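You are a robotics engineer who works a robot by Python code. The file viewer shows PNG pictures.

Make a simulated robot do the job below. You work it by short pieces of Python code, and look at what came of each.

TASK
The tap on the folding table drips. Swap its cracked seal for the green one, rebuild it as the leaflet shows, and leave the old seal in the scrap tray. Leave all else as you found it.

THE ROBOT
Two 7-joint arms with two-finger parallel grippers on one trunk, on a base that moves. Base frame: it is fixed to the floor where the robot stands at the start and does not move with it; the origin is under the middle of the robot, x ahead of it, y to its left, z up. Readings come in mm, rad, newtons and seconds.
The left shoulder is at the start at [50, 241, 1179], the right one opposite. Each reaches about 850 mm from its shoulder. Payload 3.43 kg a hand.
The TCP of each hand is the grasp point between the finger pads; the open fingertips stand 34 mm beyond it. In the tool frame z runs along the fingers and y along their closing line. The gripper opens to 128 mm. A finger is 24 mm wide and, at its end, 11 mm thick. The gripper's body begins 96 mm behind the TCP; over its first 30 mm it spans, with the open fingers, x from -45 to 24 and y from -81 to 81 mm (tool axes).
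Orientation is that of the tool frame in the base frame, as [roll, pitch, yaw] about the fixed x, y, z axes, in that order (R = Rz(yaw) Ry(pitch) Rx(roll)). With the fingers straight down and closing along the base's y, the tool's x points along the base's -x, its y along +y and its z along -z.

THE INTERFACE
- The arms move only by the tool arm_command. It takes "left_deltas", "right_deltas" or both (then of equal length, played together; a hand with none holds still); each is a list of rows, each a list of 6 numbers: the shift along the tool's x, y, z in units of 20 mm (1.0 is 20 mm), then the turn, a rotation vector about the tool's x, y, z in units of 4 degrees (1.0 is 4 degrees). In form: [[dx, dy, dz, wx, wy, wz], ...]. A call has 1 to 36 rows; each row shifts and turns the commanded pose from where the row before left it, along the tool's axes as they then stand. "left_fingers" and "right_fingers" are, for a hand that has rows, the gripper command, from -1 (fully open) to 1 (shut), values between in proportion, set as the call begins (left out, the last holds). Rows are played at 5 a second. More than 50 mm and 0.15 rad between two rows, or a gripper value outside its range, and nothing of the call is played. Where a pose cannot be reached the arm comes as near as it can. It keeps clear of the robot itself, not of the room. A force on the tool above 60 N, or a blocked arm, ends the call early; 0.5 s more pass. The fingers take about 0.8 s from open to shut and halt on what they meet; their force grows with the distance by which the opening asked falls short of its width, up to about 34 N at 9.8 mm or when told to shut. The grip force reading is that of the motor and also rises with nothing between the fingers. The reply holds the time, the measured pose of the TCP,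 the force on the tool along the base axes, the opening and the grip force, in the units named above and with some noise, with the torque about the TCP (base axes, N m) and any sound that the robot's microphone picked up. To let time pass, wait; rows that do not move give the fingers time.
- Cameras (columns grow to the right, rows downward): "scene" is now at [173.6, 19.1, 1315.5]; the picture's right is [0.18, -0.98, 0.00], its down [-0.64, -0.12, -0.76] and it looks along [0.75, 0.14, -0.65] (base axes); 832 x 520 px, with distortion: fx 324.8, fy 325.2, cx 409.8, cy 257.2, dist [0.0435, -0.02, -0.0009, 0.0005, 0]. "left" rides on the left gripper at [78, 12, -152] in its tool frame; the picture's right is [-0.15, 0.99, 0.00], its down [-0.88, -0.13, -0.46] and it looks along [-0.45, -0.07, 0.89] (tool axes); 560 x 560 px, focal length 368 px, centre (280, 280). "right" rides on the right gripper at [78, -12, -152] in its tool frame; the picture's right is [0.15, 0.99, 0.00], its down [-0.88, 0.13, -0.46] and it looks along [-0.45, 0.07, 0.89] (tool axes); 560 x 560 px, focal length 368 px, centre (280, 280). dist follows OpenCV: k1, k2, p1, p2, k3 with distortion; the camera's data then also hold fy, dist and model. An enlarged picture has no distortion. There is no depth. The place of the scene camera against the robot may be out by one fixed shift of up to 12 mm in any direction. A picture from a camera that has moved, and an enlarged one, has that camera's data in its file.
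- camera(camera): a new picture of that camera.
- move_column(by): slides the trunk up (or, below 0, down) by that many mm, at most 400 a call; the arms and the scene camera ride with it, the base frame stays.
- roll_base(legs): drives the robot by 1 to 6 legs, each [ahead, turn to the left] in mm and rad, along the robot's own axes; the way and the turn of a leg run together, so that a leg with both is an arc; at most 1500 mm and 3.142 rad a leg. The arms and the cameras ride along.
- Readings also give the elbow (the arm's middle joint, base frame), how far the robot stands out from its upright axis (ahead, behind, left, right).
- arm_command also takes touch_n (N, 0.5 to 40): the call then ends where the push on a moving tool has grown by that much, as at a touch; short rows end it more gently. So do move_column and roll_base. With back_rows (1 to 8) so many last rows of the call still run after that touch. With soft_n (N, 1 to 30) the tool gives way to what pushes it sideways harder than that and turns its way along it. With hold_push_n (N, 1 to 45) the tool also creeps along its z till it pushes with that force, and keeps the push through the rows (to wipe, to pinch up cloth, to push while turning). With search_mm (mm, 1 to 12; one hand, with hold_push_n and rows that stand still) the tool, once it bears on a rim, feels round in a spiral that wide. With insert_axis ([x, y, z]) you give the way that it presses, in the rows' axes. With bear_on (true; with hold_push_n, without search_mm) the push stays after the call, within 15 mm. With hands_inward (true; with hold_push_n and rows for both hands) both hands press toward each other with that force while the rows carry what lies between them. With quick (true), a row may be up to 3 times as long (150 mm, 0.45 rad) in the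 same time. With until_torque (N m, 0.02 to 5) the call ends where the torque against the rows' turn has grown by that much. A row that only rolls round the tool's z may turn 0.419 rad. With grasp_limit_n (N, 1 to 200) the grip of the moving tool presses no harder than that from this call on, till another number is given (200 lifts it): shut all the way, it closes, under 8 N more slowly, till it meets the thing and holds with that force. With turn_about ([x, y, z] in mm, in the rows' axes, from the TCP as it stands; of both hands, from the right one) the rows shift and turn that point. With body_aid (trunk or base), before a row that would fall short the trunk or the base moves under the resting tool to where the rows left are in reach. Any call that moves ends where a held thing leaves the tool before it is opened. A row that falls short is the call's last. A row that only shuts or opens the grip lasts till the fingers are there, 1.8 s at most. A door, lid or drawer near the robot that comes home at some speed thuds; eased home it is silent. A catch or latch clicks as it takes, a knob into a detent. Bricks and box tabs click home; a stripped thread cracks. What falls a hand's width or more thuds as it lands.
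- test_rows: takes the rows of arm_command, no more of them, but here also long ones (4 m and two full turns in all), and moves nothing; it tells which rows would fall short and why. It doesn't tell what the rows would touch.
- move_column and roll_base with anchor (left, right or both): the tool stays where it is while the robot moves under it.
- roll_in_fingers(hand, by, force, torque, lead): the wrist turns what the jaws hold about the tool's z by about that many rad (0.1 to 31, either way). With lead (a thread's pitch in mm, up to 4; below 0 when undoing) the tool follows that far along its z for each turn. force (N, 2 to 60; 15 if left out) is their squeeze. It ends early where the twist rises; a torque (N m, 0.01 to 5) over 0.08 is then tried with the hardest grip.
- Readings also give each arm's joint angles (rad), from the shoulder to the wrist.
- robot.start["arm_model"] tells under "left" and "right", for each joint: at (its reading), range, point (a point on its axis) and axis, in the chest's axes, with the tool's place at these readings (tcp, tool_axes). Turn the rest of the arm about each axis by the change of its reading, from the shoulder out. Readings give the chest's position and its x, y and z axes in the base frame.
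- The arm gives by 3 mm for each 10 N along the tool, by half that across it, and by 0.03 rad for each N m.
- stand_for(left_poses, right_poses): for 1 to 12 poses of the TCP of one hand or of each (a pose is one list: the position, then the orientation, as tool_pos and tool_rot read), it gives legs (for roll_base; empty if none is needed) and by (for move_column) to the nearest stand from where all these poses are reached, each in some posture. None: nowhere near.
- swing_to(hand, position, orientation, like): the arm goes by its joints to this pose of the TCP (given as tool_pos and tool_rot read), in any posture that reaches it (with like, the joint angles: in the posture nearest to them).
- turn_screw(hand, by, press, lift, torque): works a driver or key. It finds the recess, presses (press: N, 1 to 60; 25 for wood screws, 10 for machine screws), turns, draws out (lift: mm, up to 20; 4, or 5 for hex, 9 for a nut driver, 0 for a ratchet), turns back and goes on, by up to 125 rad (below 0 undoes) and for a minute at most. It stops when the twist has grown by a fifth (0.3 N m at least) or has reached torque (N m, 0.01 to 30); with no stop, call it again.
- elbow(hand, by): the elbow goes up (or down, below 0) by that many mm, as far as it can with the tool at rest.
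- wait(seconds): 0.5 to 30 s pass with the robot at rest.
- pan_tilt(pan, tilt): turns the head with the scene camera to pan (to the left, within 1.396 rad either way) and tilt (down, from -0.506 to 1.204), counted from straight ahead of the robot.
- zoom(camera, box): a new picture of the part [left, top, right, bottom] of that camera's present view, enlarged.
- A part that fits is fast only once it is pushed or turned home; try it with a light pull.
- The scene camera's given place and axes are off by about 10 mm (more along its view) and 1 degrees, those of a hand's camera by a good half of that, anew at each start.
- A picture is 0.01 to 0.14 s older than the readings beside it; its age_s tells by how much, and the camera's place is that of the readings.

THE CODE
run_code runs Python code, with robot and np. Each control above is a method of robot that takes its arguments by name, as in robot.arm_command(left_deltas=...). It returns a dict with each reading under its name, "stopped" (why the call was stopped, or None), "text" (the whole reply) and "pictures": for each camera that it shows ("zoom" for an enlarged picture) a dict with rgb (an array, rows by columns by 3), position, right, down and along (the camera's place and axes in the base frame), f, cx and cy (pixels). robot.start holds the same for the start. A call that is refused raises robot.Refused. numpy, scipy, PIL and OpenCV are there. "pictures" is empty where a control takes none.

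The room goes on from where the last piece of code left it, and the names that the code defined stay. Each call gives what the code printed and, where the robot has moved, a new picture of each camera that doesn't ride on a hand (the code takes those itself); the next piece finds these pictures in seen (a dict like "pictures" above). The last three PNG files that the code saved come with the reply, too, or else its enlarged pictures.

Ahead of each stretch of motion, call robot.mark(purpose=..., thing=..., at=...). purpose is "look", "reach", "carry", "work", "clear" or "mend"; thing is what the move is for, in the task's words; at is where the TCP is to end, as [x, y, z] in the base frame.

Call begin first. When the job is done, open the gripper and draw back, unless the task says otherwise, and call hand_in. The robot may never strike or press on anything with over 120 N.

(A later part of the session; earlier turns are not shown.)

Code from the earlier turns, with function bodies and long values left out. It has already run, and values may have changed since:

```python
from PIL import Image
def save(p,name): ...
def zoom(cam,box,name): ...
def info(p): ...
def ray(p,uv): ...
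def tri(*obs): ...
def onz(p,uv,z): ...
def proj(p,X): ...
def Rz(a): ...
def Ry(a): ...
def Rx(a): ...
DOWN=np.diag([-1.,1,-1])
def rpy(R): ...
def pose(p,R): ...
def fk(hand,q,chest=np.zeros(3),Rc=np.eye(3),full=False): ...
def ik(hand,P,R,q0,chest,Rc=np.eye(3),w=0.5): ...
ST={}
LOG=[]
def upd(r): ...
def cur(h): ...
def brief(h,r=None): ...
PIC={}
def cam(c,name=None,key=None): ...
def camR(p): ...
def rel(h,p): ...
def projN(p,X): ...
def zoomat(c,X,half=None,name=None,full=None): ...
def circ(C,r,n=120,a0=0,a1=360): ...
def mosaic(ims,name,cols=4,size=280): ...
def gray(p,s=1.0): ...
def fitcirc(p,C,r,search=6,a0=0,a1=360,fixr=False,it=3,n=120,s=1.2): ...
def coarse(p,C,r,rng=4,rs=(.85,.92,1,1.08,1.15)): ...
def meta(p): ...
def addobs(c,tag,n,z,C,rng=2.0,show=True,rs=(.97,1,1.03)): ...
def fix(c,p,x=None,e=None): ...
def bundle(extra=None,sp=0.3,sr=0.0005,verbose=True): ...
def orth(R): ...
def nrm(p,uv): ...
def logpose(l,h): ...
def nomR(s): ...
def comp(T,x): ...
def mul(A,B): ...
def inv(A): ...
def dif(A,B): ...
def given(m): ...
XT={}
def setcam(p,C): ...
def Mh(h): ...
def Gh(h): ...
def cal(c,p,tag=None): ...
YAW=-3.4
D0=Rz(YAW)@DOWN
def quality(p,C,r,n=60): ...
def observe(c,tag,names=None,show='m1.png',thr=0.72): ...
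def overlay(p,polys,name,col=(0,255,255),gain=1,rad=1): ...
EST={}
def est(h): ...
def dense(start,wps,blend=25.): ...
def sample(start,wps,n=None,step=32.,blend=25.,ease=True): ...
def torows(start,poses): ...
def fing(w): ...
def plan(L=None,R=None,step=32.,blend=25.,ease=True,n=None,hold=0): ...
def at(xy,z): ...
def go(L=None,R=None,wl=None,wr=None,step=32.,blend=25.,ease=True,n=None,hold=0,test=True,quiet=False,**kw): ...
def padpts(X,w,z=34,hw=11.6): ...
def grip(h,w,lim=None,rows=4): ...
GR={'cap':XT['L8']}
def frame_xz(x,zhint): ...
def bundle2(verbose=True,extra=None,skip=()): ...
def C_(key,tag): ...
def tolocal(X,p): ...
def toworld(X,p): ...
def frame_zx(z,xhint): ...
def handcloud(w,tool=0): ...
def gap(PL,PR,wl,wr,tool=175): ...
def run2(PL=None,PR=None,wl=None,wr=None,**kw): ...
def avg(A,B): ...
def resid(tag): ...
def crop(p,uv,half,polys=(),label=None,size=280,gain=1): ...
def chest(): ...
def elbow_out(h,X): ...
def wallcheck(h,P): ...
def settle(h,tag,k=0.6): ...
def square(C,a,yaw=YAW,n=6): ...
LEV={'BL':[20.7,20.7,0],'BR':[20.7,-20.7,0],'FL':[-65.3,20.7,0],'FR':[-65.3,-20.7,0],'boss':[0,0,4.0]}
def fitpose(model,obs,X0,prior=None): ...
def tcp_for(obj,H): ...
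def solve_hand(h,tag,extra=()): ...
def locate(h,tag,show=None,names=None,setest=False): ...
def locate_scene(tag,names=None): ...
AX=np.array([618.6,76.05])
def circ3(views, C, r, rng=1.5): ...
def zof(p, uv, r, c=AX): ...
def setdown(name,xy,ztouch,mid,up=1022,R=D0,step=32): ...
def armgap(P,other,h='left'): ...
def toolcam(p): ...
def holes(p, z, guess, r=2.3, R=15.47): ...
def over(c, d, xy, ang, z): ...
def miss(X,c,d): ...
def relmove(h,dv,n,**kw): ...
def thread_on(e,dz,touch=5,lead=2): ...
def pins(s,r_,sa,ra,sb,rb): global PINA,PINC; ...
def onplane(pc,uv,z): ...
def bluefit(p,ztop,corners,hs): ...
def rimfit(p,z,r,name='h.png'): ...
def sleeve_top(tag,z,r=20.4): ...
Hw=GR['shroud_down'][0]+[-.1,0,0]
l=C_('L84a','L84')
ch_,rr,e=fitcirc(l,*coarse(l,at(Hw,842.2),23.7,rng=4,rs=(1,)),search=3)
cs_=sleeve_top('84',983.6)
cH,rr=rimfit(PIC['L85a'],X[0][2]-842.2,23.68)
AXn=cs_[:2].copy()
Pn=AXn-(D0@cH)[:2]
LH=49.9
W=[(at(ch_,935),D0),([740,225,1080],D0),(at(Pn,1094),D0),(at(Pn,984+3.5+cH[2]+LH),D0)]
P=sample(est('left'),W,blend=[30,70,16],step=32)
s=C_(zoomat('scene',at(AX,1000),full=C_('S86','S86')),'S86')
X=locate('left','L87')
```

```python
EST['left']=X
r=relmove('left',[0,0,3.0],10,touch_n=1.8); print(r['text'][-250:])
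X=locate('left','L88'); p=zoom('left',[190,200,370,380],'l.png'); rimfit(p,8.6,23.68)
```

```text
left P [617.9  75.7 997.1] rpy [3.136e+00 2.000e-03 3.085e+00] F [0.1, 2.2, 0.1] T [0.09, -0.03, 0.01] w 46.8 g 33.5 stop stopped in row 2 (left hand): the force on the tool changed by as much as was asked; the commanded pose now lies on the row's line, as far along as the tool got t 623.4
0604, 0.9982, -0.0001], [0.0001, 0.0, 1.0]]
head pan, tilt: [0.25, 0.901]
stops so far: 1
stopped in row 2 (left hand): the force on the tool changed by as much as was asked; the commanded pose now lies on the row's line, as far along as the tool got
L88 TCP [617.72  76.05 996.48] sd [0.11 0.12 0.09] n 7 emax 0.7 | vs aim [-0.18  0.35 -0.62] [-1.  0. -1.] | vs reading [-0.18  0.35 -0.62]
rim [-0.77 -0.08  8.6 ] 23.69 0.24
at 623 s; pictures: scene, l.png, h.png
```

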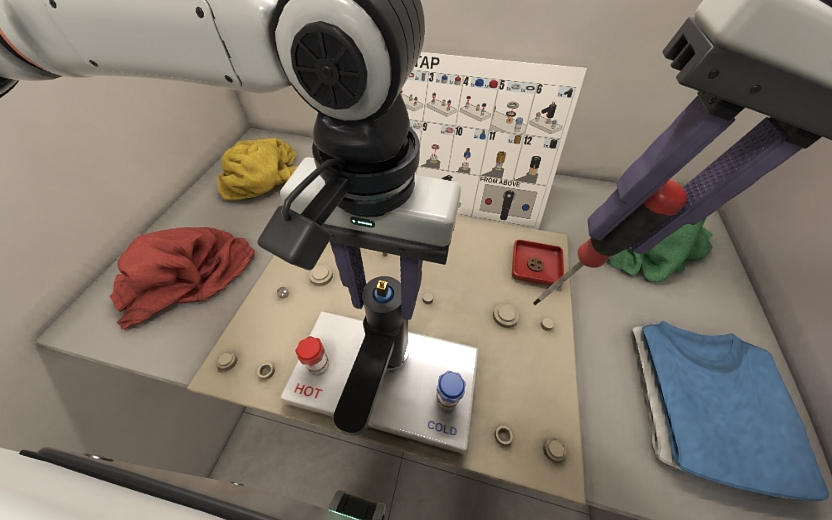

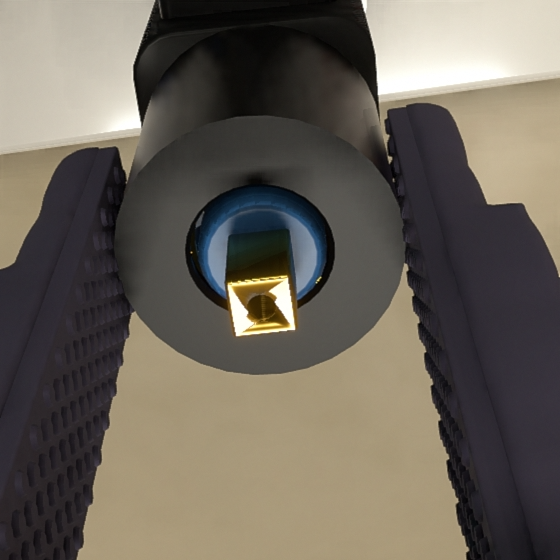

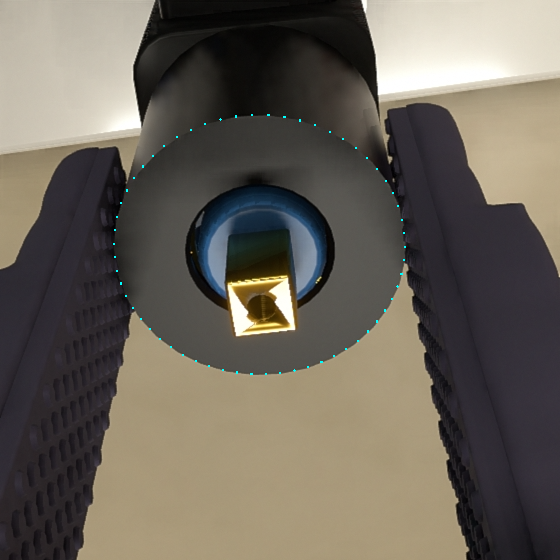

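```python
EST['left']=(X[0]+[0,-.4,0],D0)
robot.mark(purpose='clear',thing='black shroud',at=[618,76,1060])
grip('left',60,rows=1)
Lw=GR['lever_down'][0]+[.3,0,0]
robot.mark(purpose='reach',thing='lever',at=[float(Lw[0]),float(Lw[1]),837])
W=[(at(X[0],1066),D0),([800,165,1050],D0),(at(Lw,935),D0),(at(Lw,866),D0)]
go(L=W,blend=[14,70,30],step=36)
X=settle('left','L89',0.6); PIC['L89a']=zoom('left',[180,95,380,295],'l.png')
locate_scene('S89'); locate('right','R89')
PIC['S89l']=zoomat('scene',[875,200,815],full=C_('S89','S89'),name='s2.png')
PIC['S89a']=zoomat('scene',at(AX,997),full=C_('S89','S89'),name='s.png',half=45); PIC['R89a']=zoomat('right',at(AX,997),full=C_('R89','R89'),name='r.png',half=36)
```

```text
left P [616.7  74.4 995.1] rpy [3.137 0.005 3.082] F [-0.1, -0.5, 0.0] T [0.01, 0.02, -0.01] w 60.9 g 0.0 stop None t 624.0
left P [892.6 202.  864.8] rpy [3.14  0.    3.084] F [0.1, 0.5, 0.5] T [0.03, 0.0, 0.01] w 60.9 g 0.1 stop None t 628.1
L89 TCP [891.93 202.43 864.83] sd [0.43 0.44 0.43] n 0 emax 0.0 | vs aim [ 0.85  1.86 -1.17] [ 0.7 -0.3  2.1] | vs reading [-0.67  0.43  0.03]
  drop hot 2.9
R89 TCP [ 668.32 -141.93 1104.11] sd [0.25 0.18 0.17] n 7 emax 0.7 | vs aim [ 0.32 -1.93 -2.89] [4.1 2.5 2.1] | vs reading [-0.58 -0.23  0.11]
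at 628 s; pictures: scene, s2.png, s.png, r.png
```

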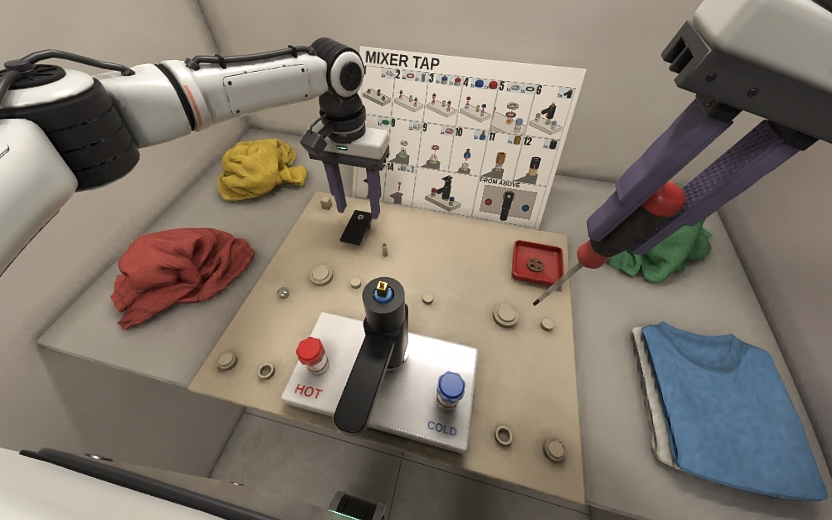

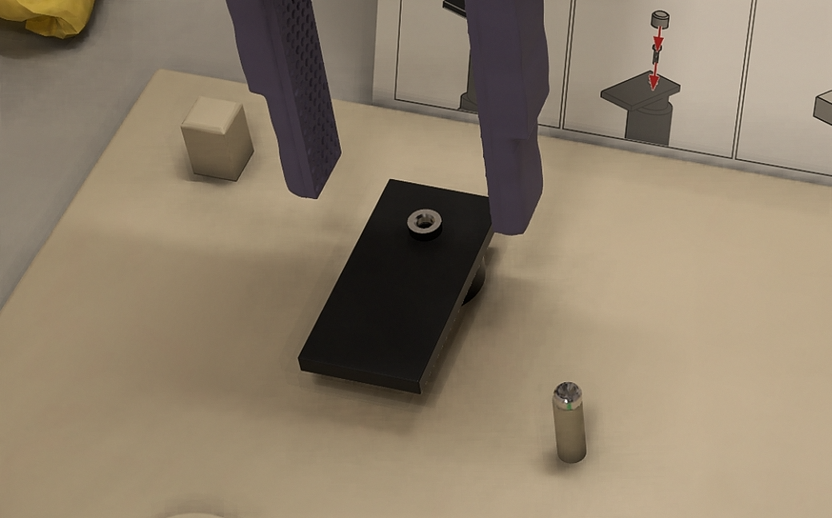

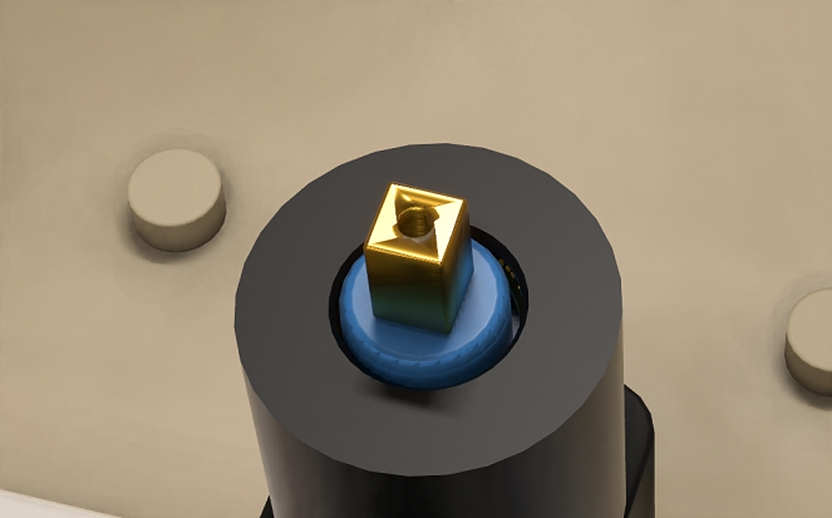

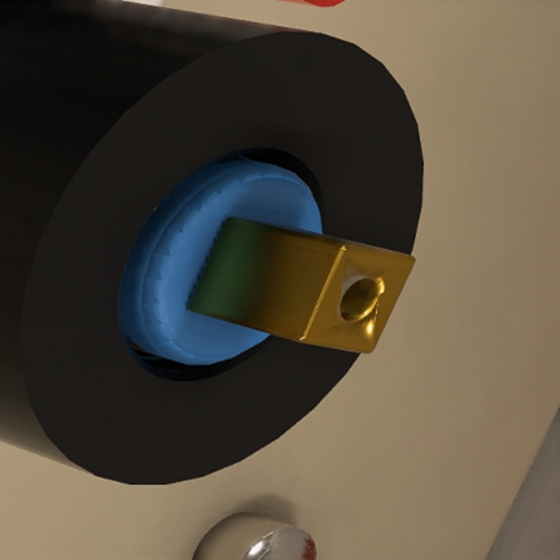

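View /workdir/runs/start0/l.png

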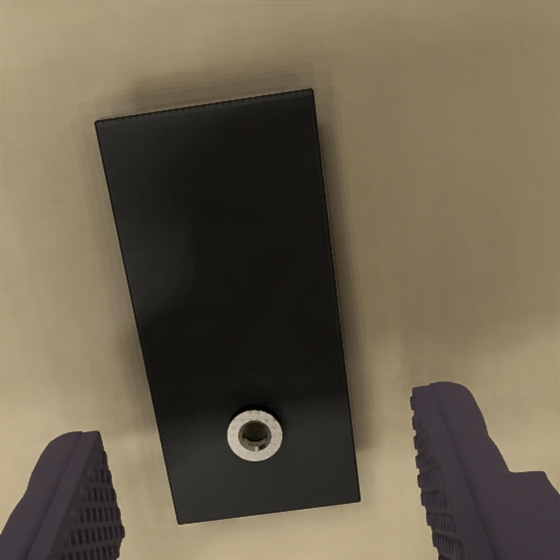

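```python
pS=C_('S89a','S89'); pR=C_('R89a','R89')
pts=[((364,248),(416,257)),((391,182),(372,353)),((469,199),(302,341)),((441,263),(344,246)),((416,222),(360,299))]
Q=[]
for a,b in pts:
    X,res=tri((pS,a),(pR,b)); Q.append(X); print(X,res)
Q=np.array(Q); print('centre',Q[:4].mean(0))
e1=(Q[1]-Q[0]+Q[2]-Q[3])/2; e2=(Q[0]-Q[3]+Q[1]-Q[2])/2
print(e1,np.degrees(np.arctan2(e1[1],e1[0])),e2,np.degrees(np.arctan2(e2[1],e2[0]))-90)
pL=C_('L89a','L89'); pS2=C_('S89l','S89')
XL0=(np.array([890.5,200.3,815.8]),Rz(YAW) if True else None)
print(YAW, Rz(YAW))
Xlev=fitpose(LEV,[(pL,'FR',(94,123)),(pL,'FL',(314,90)),(pL,'BR',(178,524)),(pL,'BL',(360,502)),(pL,'boss',(255,435)),(pS2,'BL',(390,180)),(pS2,'FL',(299,357)),(pS2,'boss',(424,221))],XL0)
print(GR['lever'],GR['lever_down'])
save(PIC['L89a'],'a.png'); save(PIC['S89a'],'b.png'); save(PIC['S89'],'c.png')
```

```text
[ 614.    81.6 1005.7] [0.0, 0.0]
[ 623.6   80.7 1005.9] [0.1, 0.1]
[ 622.7   71.  1006.4] [0.1, 0.1]
[ 613.4   72.2 1006. ] [0.1, 0.1]
[ 618.4   76.4 1006.2] [0.0, 0.0]
centre [ 618.425   76.375 1006.   ]
[ 9.45 -1.05  0.3 ] -6.340191745909862 [ 0.75  9.55 -0.4 ] -4.490451921116318
-3.4 [[ 0.99823983  0.05930637  0.        ]
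 [-0.05930637  0.99823983 -0.        ]
 [-0.          0.          1.        ]]
pose [890.81 200.65 815.3 ] [-0.68  0.1  -3.66] rms 0.53
(array([ 616.51290824,   75.10879698, 1035.06792718]), array([[-0.99610932,  0.06806946,  0.05597124],
       [ 0.06809567,  0.99767776, -0.00144095],
       [-0.05593934,  0.00237605, -0.99843134]])) (array([890.78180203, 200.56942824, 837.08737965]), array([[-9.98258930e-01,  5.89820845e-02,  4.71288158e-04],
       [ 5.89826165e-02,  9.98258279e-01,  1.20839312e-03],
       [-3.99193760e-04,  1.23408704e-03, -9.99999159e-01]]))
at 628 s; pictures: a.png, b.png, c.png
```

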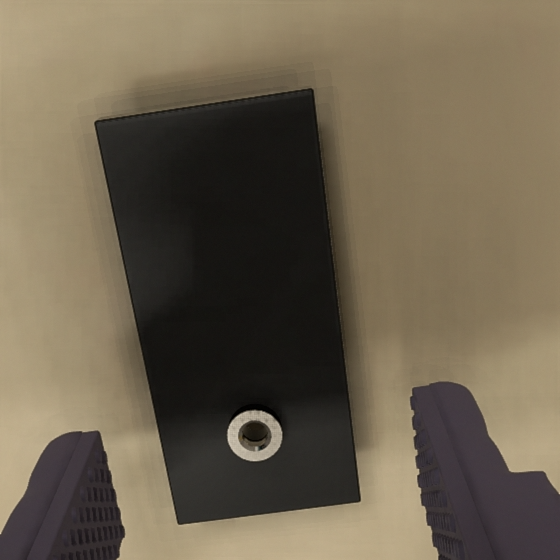

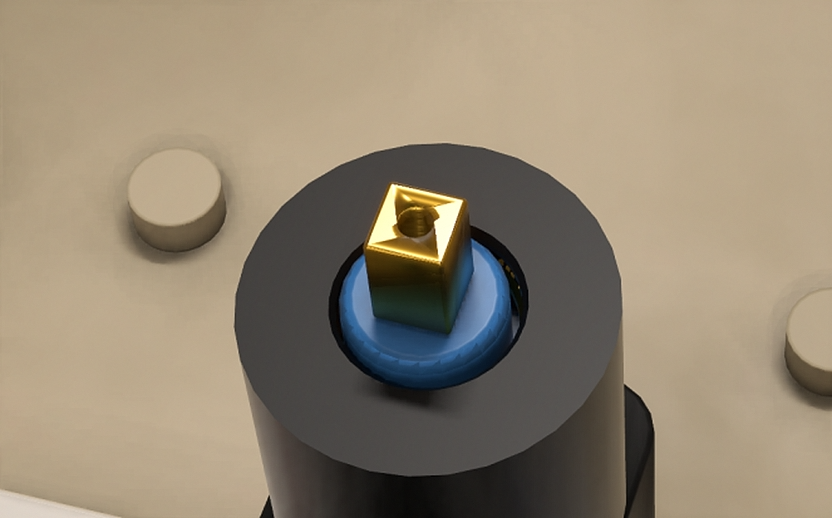

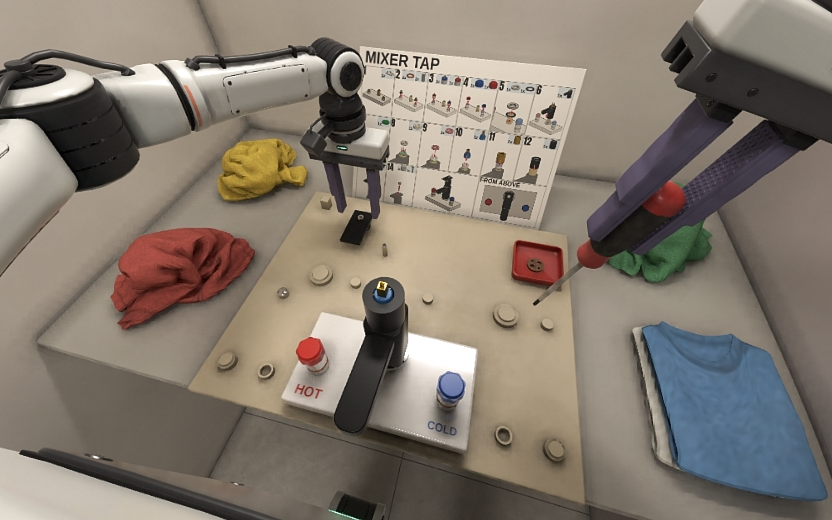

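```python
print([k for k in PIC.keys()])
zoom('scene',[350,40,600,240],'a.png'); zoom('scene',[420,150,560,238],'b.png')
import os; print(sorted(os.listdir('.')))
```

```text
['L1', 'L1z', 'S1', 'L2', 'R2', 'S2', 'L2a', 'L2b', 'S2a', 'Lf1', 'Lf2', 'Sf', 'Rf1', 'Rf2', 'R2d', 'L2d', 'S2d', 'L3', 'R3', 'S3', 'L3c', 'L3d', 'S3d', 'L4', 'L4c', 'S4c', 'L5', 'L6', 'L6c', 'L7', 'S7c', 'L8', 'L9', 'L9d', 'L9g', 'L10', 'L11', 'R11', 'S11', 'R11d', 'S11d', 'R12', 'L13', 'R13', 'L13a', 'R13a', 'S13a', 'L14', 'R14', 'S14', 'L14a', 'R14a', 'S14a', 'L14b', 'S14b', 'S15', 'L14c', 'S14c', 'L14d', 'S14d', 'L16', 'R16', 'S16', 'L16a', 'R16a', 'S16a', 'L17', 'L18', 'L18a', 'L19', 'L20', 'R20', 'S20', 'L20a', 'R20a', 'S20a', 'L21', 'S21', 'R21', 'L21a', 'R21a', 'S21a', 'L22', 'S22', 'S22p', 'L22b', 'L23', 'S23', 'L23a', 'S23a', 'L24', 'L25', 'R25', 'S25', 'L25a', 'S25a', 'R25a', 'L26', 'S26', 'R26', 'S26p', 'L27', 'S27', 'R27', 'S27a', 'R27a', 'L28', 'L28a', 'L29', 'R29a', 'L30', 'S30', 'R30', 'S30a', 'R30a', 'L31', 'L32', 'R32a', 'L33', 'R33a', 'S34', 'R35a', 'S35', 'R35', 'L36', 'S36', 'R36', 'R36a', 'S36a', 'L36a', 'L37', 'S37', 'R37', 'S37a', 'R37a', 'R37b', 'S37b', 'L38', 'L38a', 'L39', 'L39a', 'L40', 'L40a', 'L41', 'L41a', 'S41', 'R41', 'S41a', 'R41a', 'L42', 'L42a', 'L43', 'L44', 'L44a', 'L45', 'L45a', 'L46', 'L46a', 'S46', 'R46', 'S46a', 'R46a', 'L47', 'L48', 'L49', 'L49a', 'L50', 'L50a', 'L51', 'L51a', 'S51', 'R51', 'S51a', 'R51a', 'L52', 'L53', 'L54', 'L54a', 'L55', 'L55a', 'S55', 'S56', 'R56', 'S56a', 'R56a', 'L57', 'L57a', 'L58', 'L59', 'L60a', 'L61', 'S61', 'L61a', 'S61a', 'L62', 'L62a', 'L63', 'L63a', 'L64', 'L64a', 'S64', 'R64', 'S64a', 'R64a', 'L65', 'L65a', 'L66', 'L66a', 'L67', 'L67a', 'L68', 'L68a', 'S68', 'R68', 'S68a', 'R68a', 'L69', 'L69a', 'L70', 'L70a', 'L71', 'L72',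 'L72a', 'L73', 'L73a', 'S73', 'R73', 'S73a', 'R73a', 'L74', 'L74a', 'L75', 'L75a', 'S75', 'L76', 'L76a', 'S77', 'L77', 'L78', 'L78a', 'S78', 'R78', 'S78a', 'R78a', 'L79', 'L79a', 'L80', 'S80', 'L81', 'R81a', 'S82', 'R82', 'S83', 'R83', 'L84', 'L84a', 'S84', 'R84', 'L85', 'L85a', 'L86', 'S86', 'L87', 'L88', 'L89', 'L89a', 'S89', 'R89', 'S89l', 'S89a', 'R89a']
['.link', '.mark', '.new', '.shown', 'a.png', 'b.png', 'c.png', 'h.png', 'l.png', 'l2.png', 'lz.png', 'm1.png', 'm2.png', 'now.json', 'pics', 'printed.txt', 'r.png', 's.png', 's2.png', 's3.png', 'tmp.png', 'z1.png', 'z2.png', 'z3.png']
at 628 s; pictures: a.png, b.png
```

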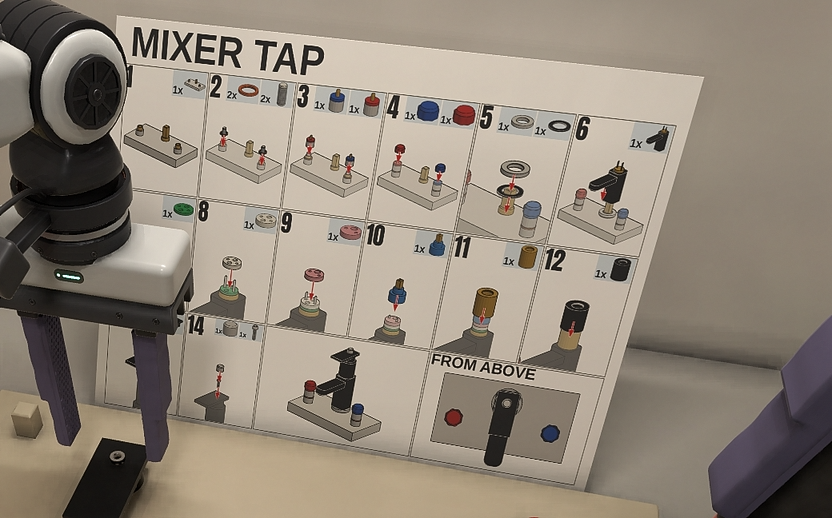

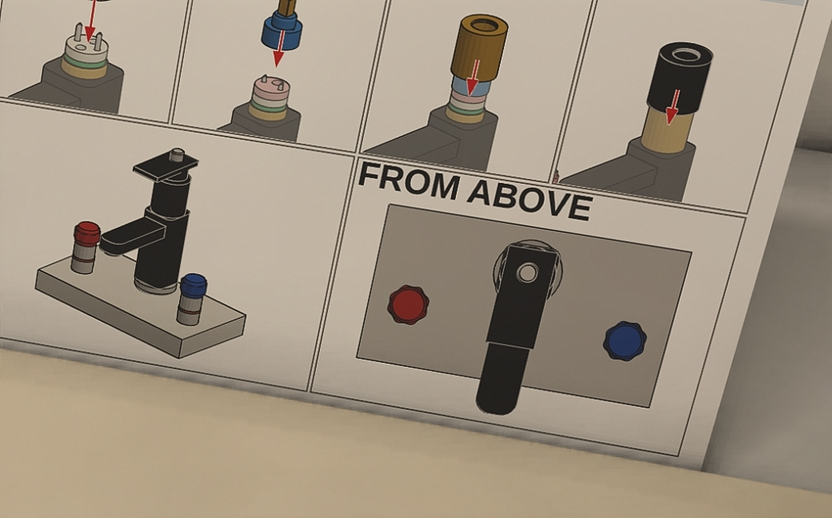

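```python
robot.mark(purpose='reach',thing='lever',at=[890.8,200.6,837])
go(L=[(np.array([890.6,200.3,837.2]),D0)],n=5)
X=locate('left','L90'); print(X[0],np.degrees(rpy(X[1])))
```

```text
left P [890.  199.8 837.7] rpy [3.14  0.    3.084] F [0.5, 0.3, 1.0] T [0.01, 0.01, 0.02] w 60.9 g 0.0 stop None t 629.5
L90 TCP [890.18 199.7  837.35] sd [0.43 0.44 0.43] n 0 emax 0.0 | vs aim [-0.42 -0.6   0.15] [1.9 1.6 1.4] | vs reading [ 0.18 -0.1  -0.35]
[890.1783445  199.69515125 837.34994289] [ 1.79895561e+02 -9.93095640e-02  1.76681754e+02]
at 630 s; pictures: scene
```

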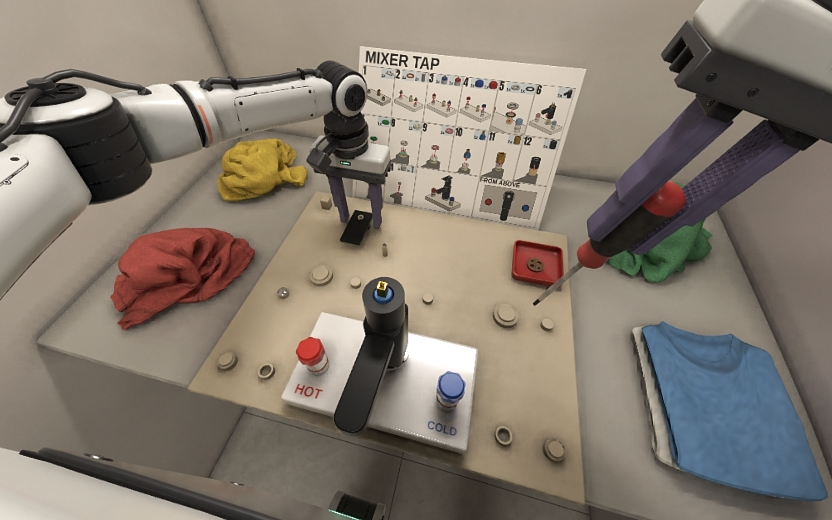

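```python
grip('left',0,rows=1)
print(ST.get('heard'))
robot.mark(purpose='carry',thing='lever',at=[618.4,76.4,1035])
p=robot.zoom(camera='left',box=[190,150,400,360])['pictures']['zoom']; PIC['L91a']=p; save(p,'a.png')
```

```text
left P [889.4 199.  837.6] rpy [3.14  0.    3.084] F [0.1, 0.5, 0.4] T [-0.01, 0.0, 0.05] w 41.0 g 34.0 stop None t 631.1
snap
at 631 s; pictures: scene, a.png
```

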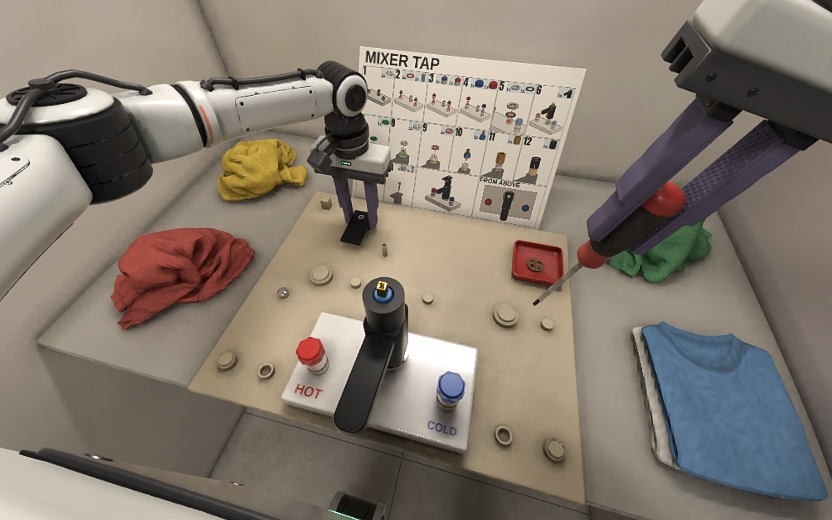

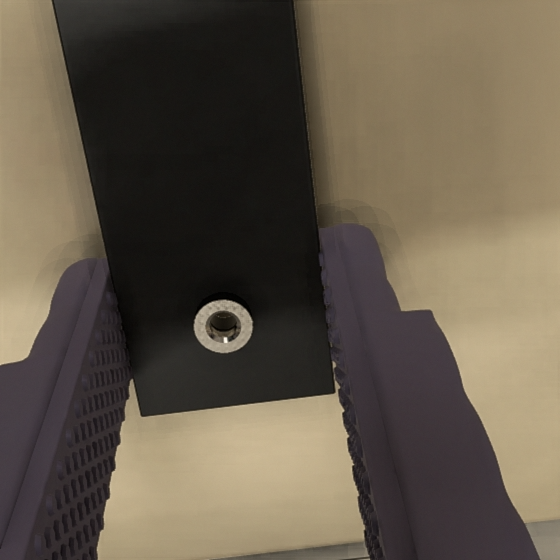

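```python
print(LOG[-1].get('heard'), LOG[-1].keys())
E_=est('left'); RL=Rz(-5.4)@DOWN
go(L=[(E_[0]+[0,0,8],D0)],n=3,ease=False)
print(LOG[-1].get('heard'))
```

```text
None dict_keys(['stopped', 'text', 'clock', 'left_tool_pos', 'left_tool_rot', 'left_contact_force', 'left_mean force', 'left_ft_torque', 'left_gripper_width', 'left_gripper_force', 'left_joint angles', 'left_elbow', 'right_tool_pos', 'right_tool_rot', 'right_contact_force', 'right_mean force', 'right_ft_torque', 'right_gripper_width', 'right_gripper_force', 'right_joint angles', 'right_elbow', "left joints allow a turn about the tool's z of", 'trunk travel left (down, up)', 'robot x, y, heading', 'stands out', 'chest position', 'chest axes', 'head pan, tilt', 'stops so far'])
left P [889.8 200.1 845.5] rpy [3.140e+00 2.000e-03 3.084e+00] F [1.7, -0.2, -1.5] T [0.0, -0.11, 0.02] w 41.0 g 33.5 stop None t 632.2
None
at 632 s; pictures: scene
```

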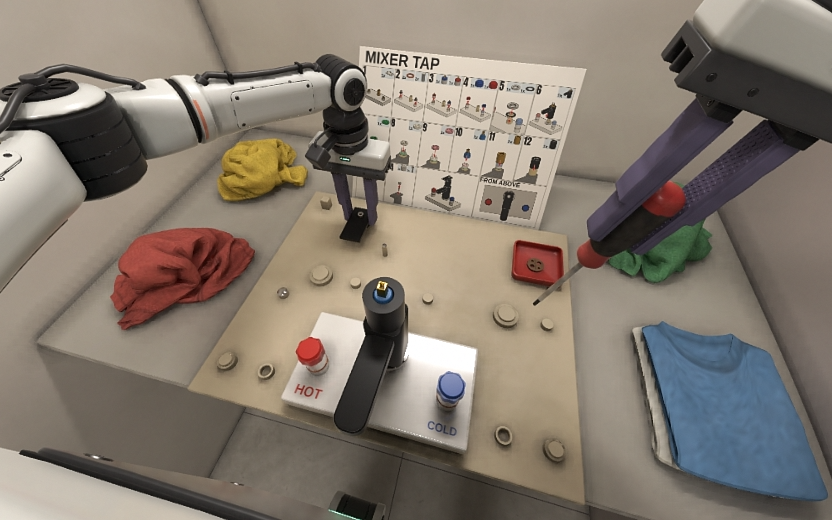

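```python
E_=est('left'); STEM=np.array([618.45,76.4])
go(L=[(E_[0]+[0,0,45],D0),(np.array([770,140,1062.]),RL),(at(STEM,1078),RL),(at(STEM,1057),RL)],blend=[20,60,14],step=32)
X=locate('left','L92'); print(X[0],np.degrees(rpy(X[1])))
locate_scene('S92'); locate('right','R92')
PIC['L92a']=robot.zoom(camera='left',box=[170,90,400,320])['pictures']['zoom']; save(PIC['L92a'],'a.png')
PIC['S92a']=zoomat('scene',[605,76,1020],half=60,name='b.png',full=C_('S92','S92'))
PIC['R92a']=zoomat('right',[605,76,1020],half=70,name='c.png',full=C_('R92','R92'))
```

```text
left P [ 617.2   77.  1055.9] rpy [ 3.140e+00 -1.000e-03  3.045e+00] F [-0.2, 0.5, -1.1] T [0.01, 0.0, 0.01] w 41.0 g 34.5 stop None t 636.5
L92 TCP [ 617.05   76.63 1057.71] sd [0.17 0.19 0.08] n 8 emax 0.4 | vs aim [-1.4   0.23  0.71] [ 1.6  1.1 -1.1] | vs reading [-0.15 -0.37  1.81]
[ 617.05433681   76.6280042  1057.70956622] [ 1.79915635e+02 -6.88635405e-02  1.74535709e+02]
  drop hot 2.8
R92 TCP [ 668.38 -141.99 1104.3 ] sd [0.25 0.18 0.17] n 7 emax 0.7 | vs aim [ 0.38 -1.99 -2.7 ] [4.1 2.2 2. ] | vs reading [-0.52 -0.29  0.1 ]
at 636 s; pictures: scene, a.png, b.png, c.png
```

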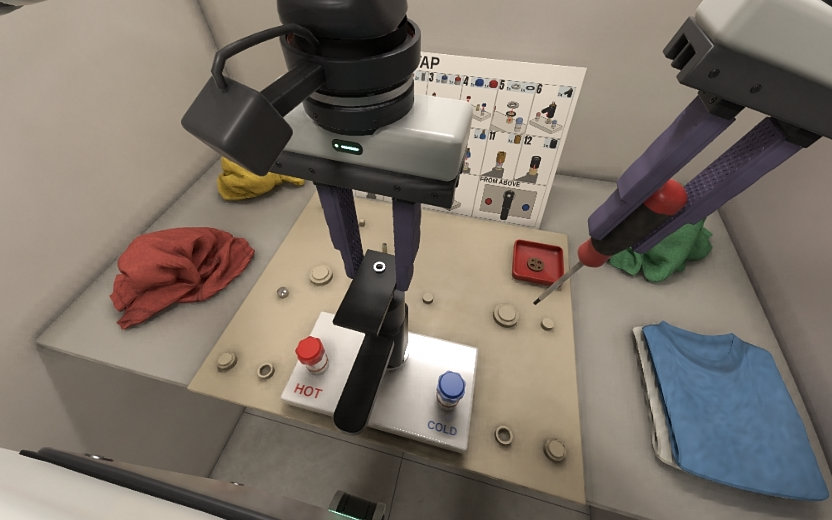

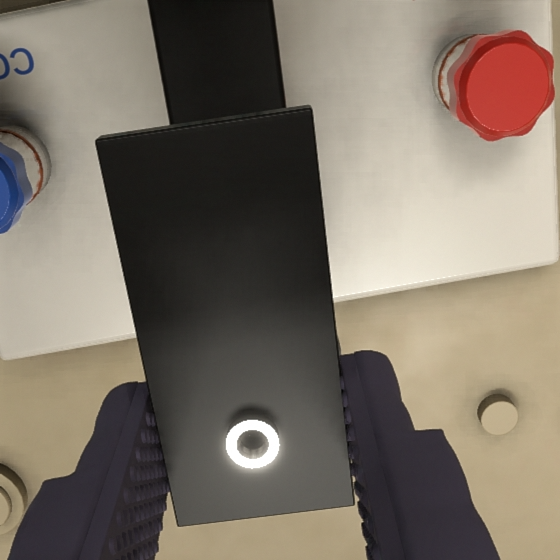

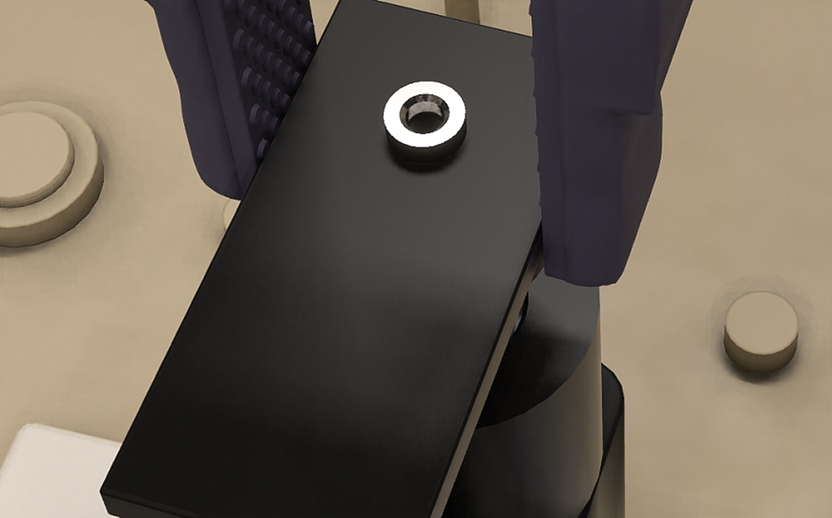

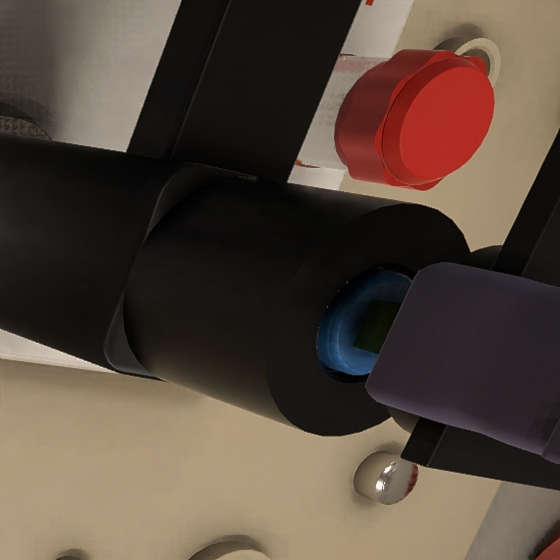

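```python
pL=C_('L92a','L92'); pS=C_('S92a','S92'); pR=C_('R92a','R92')
X0=(np.array([617.5,76.6,1035.7]),Rz(-5.4))
Xl=fitpose(LEV,[(pL,'FR',(97,141)),(pL,'FL',(313,109)),(pL,'BR',(178,526)),(pL,'BL',(353,505)),(pL,'boss',(252.5,444)),(pS,'boss',(425,114)),(pS,'FL',(101,489))],X0)
print(tri((pL,(252.5,444)),(pS,(425,114))))
print('hub bottom',toworld(Xl,[0,0,-23]))
HL2=mul(inv(XT['L92']),Xl); print(HL2[0])
for p in (pL,pS): print(fitcirc(p,toworld(Xl,[0,0,4]),6.5,search=4))
print(fitcirc(pR,np.array([618.6,76.05,987.9]),23.5,search=8))
```

```text
pose [ 617.41   76.54 1035.58] [-0.16 -0.13 -6.05] rms 0.58
(array([ 617.4,   76.5, 1039.7]), [0.0, 0.0])
hub bottom [ 617.45245105   76.46609393 1012.57657545]
[-0.38601427 -0.0900001  22.13258804]
(array([ 617.60570804,   76.53558114, 1039.57639495]), np.float64(5.921924411712417), 0.23123810313608578)
(array([ 617.56431198,   76.64143001, 1039.57639495]), np.float64(5.7956121921028485), 0.036896756582925)
(array([618.61443188,  75.88167916, 987.9       ]), np.float64(23.656621445921697), 0.11128458459040898)
at 636 s; pictures: none, as the robot has not moved
```

```python
print(est('left')[0],XT['L92'][0])
EST['left']=XT['L92']
r=thread_on(np.array([-0.8,0.1]),-23.5,touch=6)
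X=locate('left','L93'); print('plate top',toworld(X,HL2[0]))
```

```text
[ 618.45   76.4  1057.  ] [ 617.05433681   76.6280042  1057.70956622]
left P [ 618.3   75.6 1050.8] rpy [ 3.140e+00 -1.000e-03  3.045e+00] F [0.0, 0.1, 0.4] T [-0.03, -0.04, -0.01] w 41.0 g 34.3 stop stopped in row 8 (left hand): the force on the tool changed by as much as was asked; the commanded pose now lies on the row's line, as far along as the tool got t 638.5
L93 TCP [ 618.25   75.2  1051.24] sd [0.13 0.14 0.07] n 9 emax 0.9 | vs aim [-0.05 -0.4   0.44] [-0.6 -0.6  0.7] | vs reading [-0.05 -0.4   0.44]
plate top [ 618.61832458   75.09547492 1029.11054786]
at 639 s; pictures: scene, 2063_zoom.png, 2064_zoom.png, 2065_zoom.png
```

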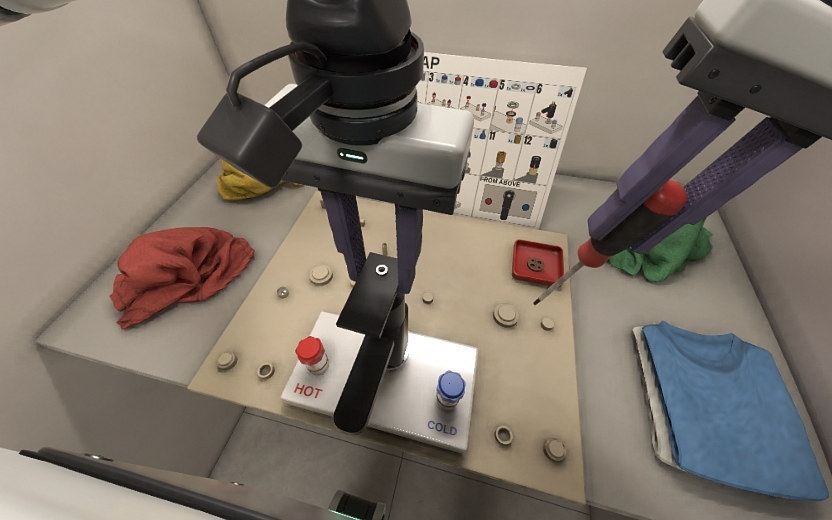

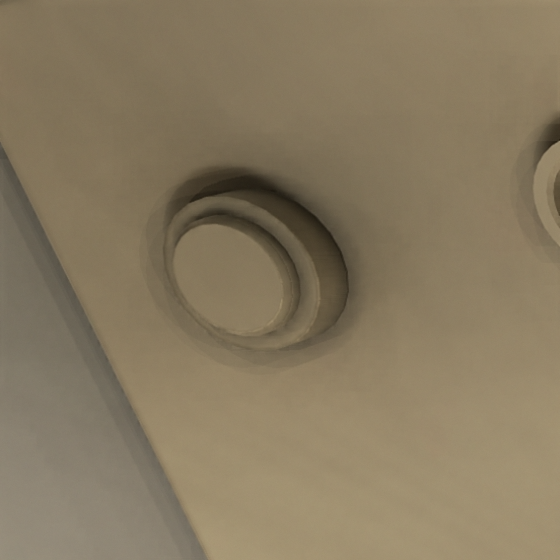

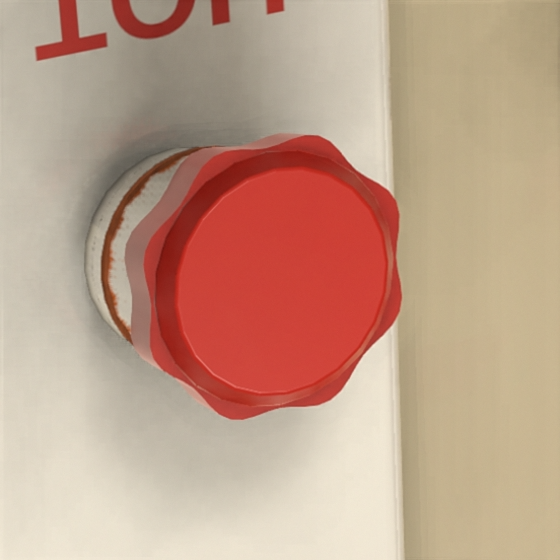

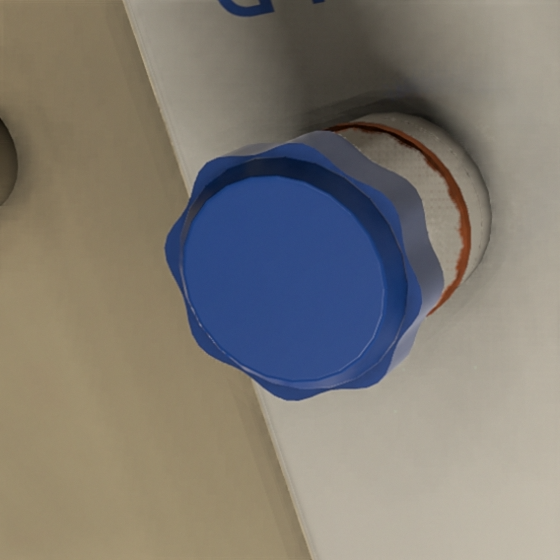

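```python
EST['left']=XT['L93']
r=thread_on(np.array([0.2,-1.2]),-17,touch=6)
X=locate('left','L94'); print('plate top',toworld(X,HL2[0])); save(PIC['L94'],'a.png')
```

```text
left P [ 617.8   76.1 1050.7] rpy [ 3.140e+00 -1.000e-03  3.045e+00] F [0.5, 0.0, 1.1] T [0.0, -0.03, 0.0] w 41.0 g 34.4 stop stopped in row 4 (left hand): the force on the tool changed by as much as was asked; the commanded pose now lies on the row's line, as far along as the tool got t 639.9
L94 TCP [ 618.13   76.   1051.24] sd [0.13 0.14 0.08] n 9 emax 0.7 | vs aim [ 0.33 -0.1   0.54] [-0.1  0.1  1.2] | vs reading [ 0.33 -0.1   0.54]
plate top [ 618.48225063   75.90805159 1029.1092433 ]
at 640 s; pictures: scene, a.png
```

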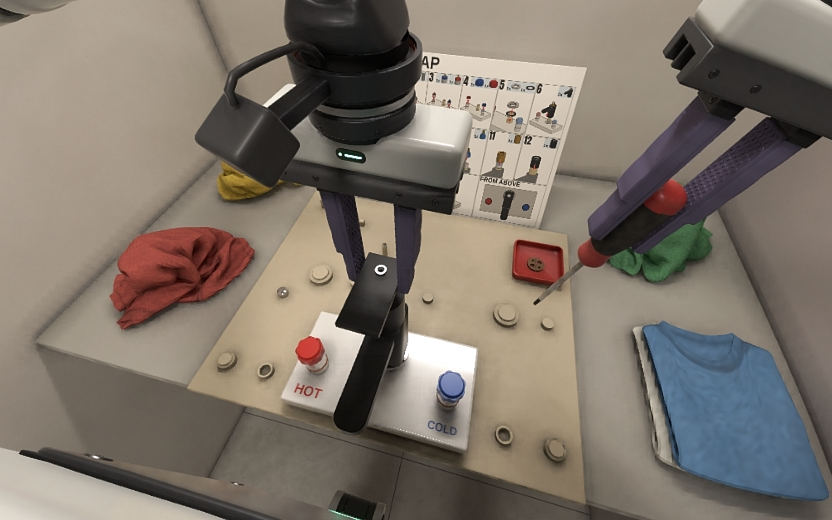

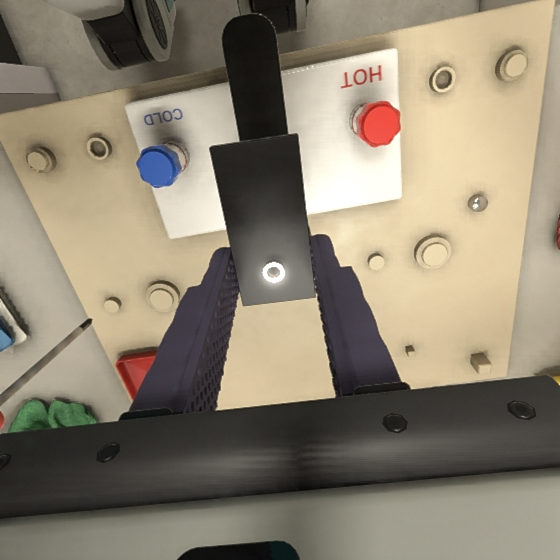

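```python
locate_scene('S94'); locate('right','R94')
PIC['L94a']=robot.zoom(camera='left',box=[225,225,320,320])['pictures']['zoom']; save(PIC['L94a'],'a.png')
PIC['S94a']=zoomat('scene',[618,76,1020],half=45,name='b.png',full=C_('S94','S94'))
PIC['R94a']=zoomat('right',[618,76,1005],half=46,name='c.png',full=C_('R94','R94'))
pL=C_('L94a','L94'); pS=C_('S94a','S94'); pR=C_('R94a','R94')
print(circ3([pL,pS],[618.5,75.9,1033.1],5.9))
print(fitcirc(pR,np.array([618.6,76.05,987.9]),23.6,search=8))
for k in ('S89','R89'):
    p=C_(k+'a',k); print(k,fitcirc(p,np.array([618.6,76.05,987.9]),23.6,search=8), fitcirc(p,np.array([618.4,76.4,1006.1]),2.2,search=4))
```

```text
drop hot 2.8
R94 TCP [ 668.19 -141.99 1104.06] sd [0.25 0.18 0.17] n 7 emax 0.5 | vs aim [ 0.19 -1.99 -2.94] [4.  2.6 2.1] | vs reading [-0.51 -0.29 -0.04]
circle [ 618.68   75.92 1033.12] r [5.87, 5.79] res [0.0, 0.0]
[ 618.67527651   75.91594747 1033.1181304 ]
(array([618.66377381,  75.95192646, 987.9       ]), np.float64(23.683070792882326), 0.11697858398033385)
S89 (array([618.54603884,  75.99640043, 987.9       ]), np.float64(23.724689322140303), 0.32205059112634515) (array([ 618.76645908,   76.3722843 , 1006.1       ]), np.float64(2.493204745719258), 0.8023367527257397)
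R89 (array([618.66016452,  75.99808865, 987.9       ]), np.float64(23.695642742809113), 0.24182138332002456) (array([ 618.48851423,   76.45504796, 1006.1       ]), np.float64(2.1596326748250214), 0.254801813264102)
at 640 s; pictures: a.png, b.png, c.png
```

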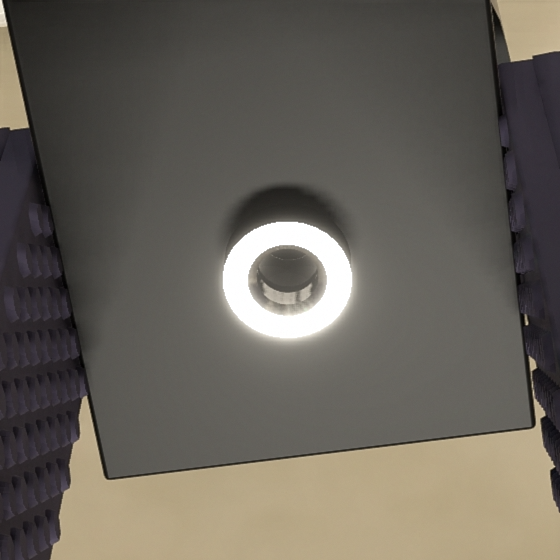

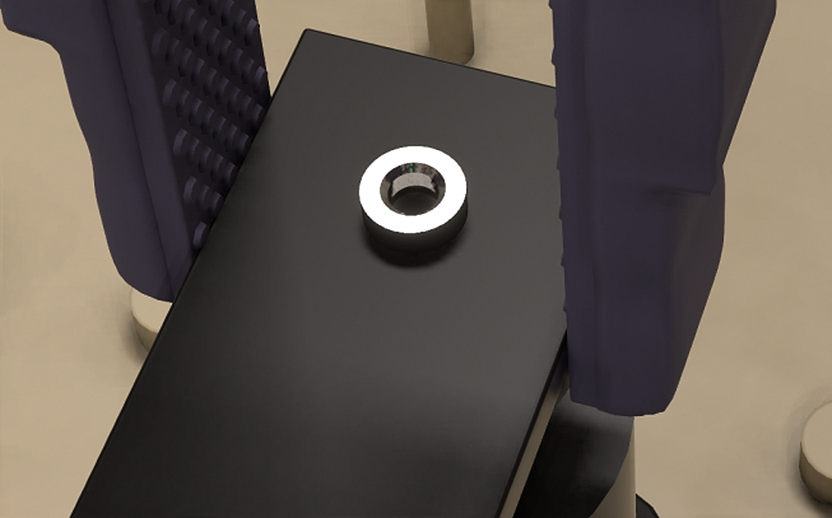

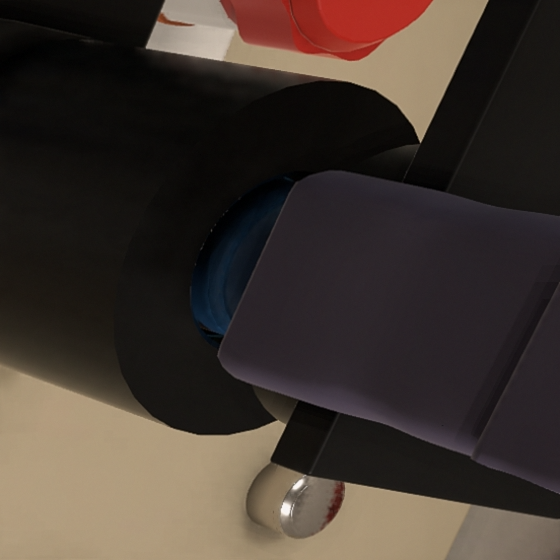

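```python
robot.mark(purpose='work',thing='lever',at=[618.1,76.5,1035.3])
r=upd(robot.arm_command(left_deltas=[[0.]*6]*3,hold_push_n=8,search_mm=1.5)); EST.pop('left',None)
print(r['text'][:900]); brief('left'); print(r.get('heard'))
X=locate('left','L95'); print('plate top',toworld(X,HL2[0])); save(PIC['L95'],'a.png')
```

```text
clock: 656.9
left_tool_pos: [617.4, 75.9, 1050.6]
left_tool_rot: [-3.14, -0.001, 3.061]
left_contact_force: [1.2, 1.1, 6.9]
left_mean force: [-0.08, 0.29, 7.15]
left_ft_torque: [0.04, -0.01, -0.01]
left_gripper_width: 41.0
left_gripper_force: 33.4
left_joint angles: [1.799, 0.581, -1.415, 2.114, 1.881, -1.705, 1.548]
left_elbow: [618.5, 374.5, 1240.2]
right_tool_pos: [668.6, -141.7, 1104.2]
right_tool_rot: [2.929, -0.003, 3.085]
right_contact_force: [0.1, -0.4, -0.8]
right_mean force: [0.01, 0.01, -0.79]
right_ft_torque: [0.02, 0.01, -0.03]
right_gripper_width: 28.8
right_gripper_force: 33.9
right_joint angles: [2.004, 0.733, -1.573, 1.899, -1.091, 1.536, -1.941]
right_elbow: [523.3, -456.6, 1278.5]
left joints allow a turn about the tool's z of: [4.538, -2.269]
the left tool went since the first touch: [-0.4, -0.2, 0.0]
trunk travel left (down, up): [-347.0, 54.0]
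robot x, y, heading: [
left P [ 617.4   75.9 1050.6] rpy [-3.140e+00 -1.000e-03  3.061e+00] F [1.2, 1.1, 6.9] T [0.04, -0.01, -0.01] w 41.0 g 33.4 stop None t 656.9
None
L95 TCP [ 617.66   75.69 1051.16] sd [0.13 0.14 0.08] n 9 emax 0.8 | vs aim [ 0.26 -0.21  0.56] [ 0.4 -1.4  0. ] | vs reading [ 0.26 -0.21  0.56]
plate top [ 618.04871647   75.54465632 1029.02305841]
at 657 s; pictures: scene, a.png
```

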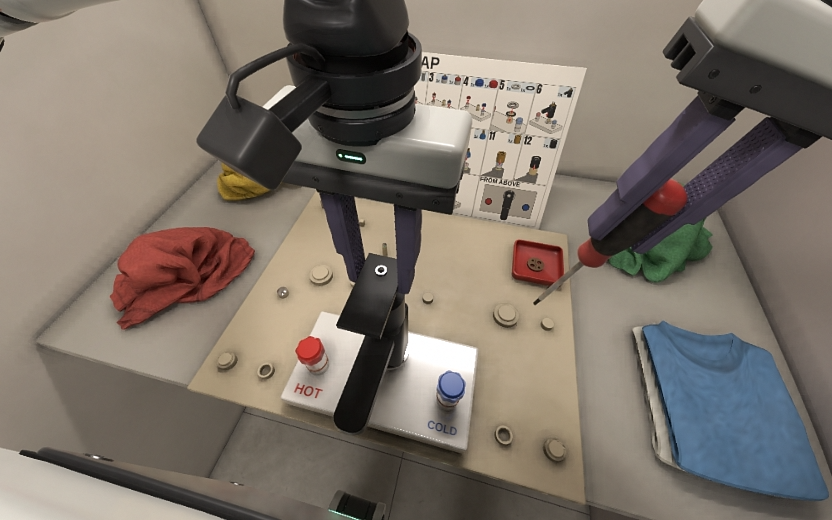

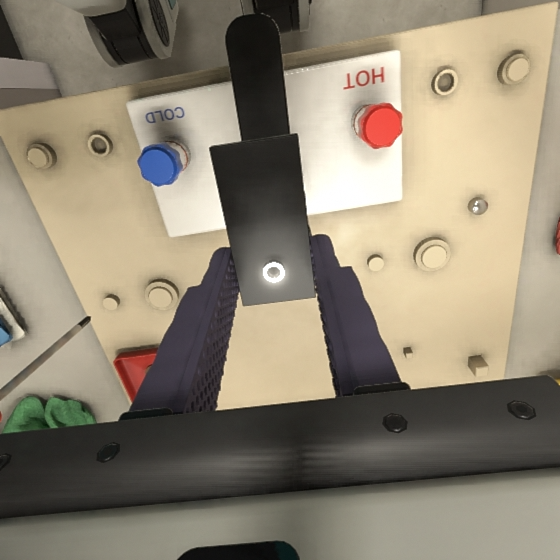

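```python
print(r['text'][880:])
for k in ('S27a','R27a','S25a','R25a','S30a','R30a','L28a'): print(k,PIC[k]['rgb'].shape)
ims=[Image.fromarray(np.asarray(PIC[k]['rgb']).astype(np.uint8)) for k in ('S25a','R25a','S27a','R27a','S30a','R30a','L28a','R89a')]
mosaic(ims,'a.png',cols=4,size=400)
```

```text
bot x, y, heading: [280.4, -3.3, -0.061]
stands out: [440.0, 280.0, 456.0, 492.0]
chest position: [280.7, -2.6, 1176.6]
chest axes: [[0.9982, -0.0604, 0.0002], [0.0604, 0.9982, 0.0], [-0.0002, 0.0, 1.0]]
head pan, tilt: [0.25, 0.901]
stops so far: 1
S27a (518, 832, 3)
R27a (560, 560, 3)
S25a (518, 832, 3)
R25a (560, 560, 3)
S30a (518, 832, 3)
R30a (560, 560, 3)
L28a (560, 560, 3)
at 657 s; pictures: a.png
```

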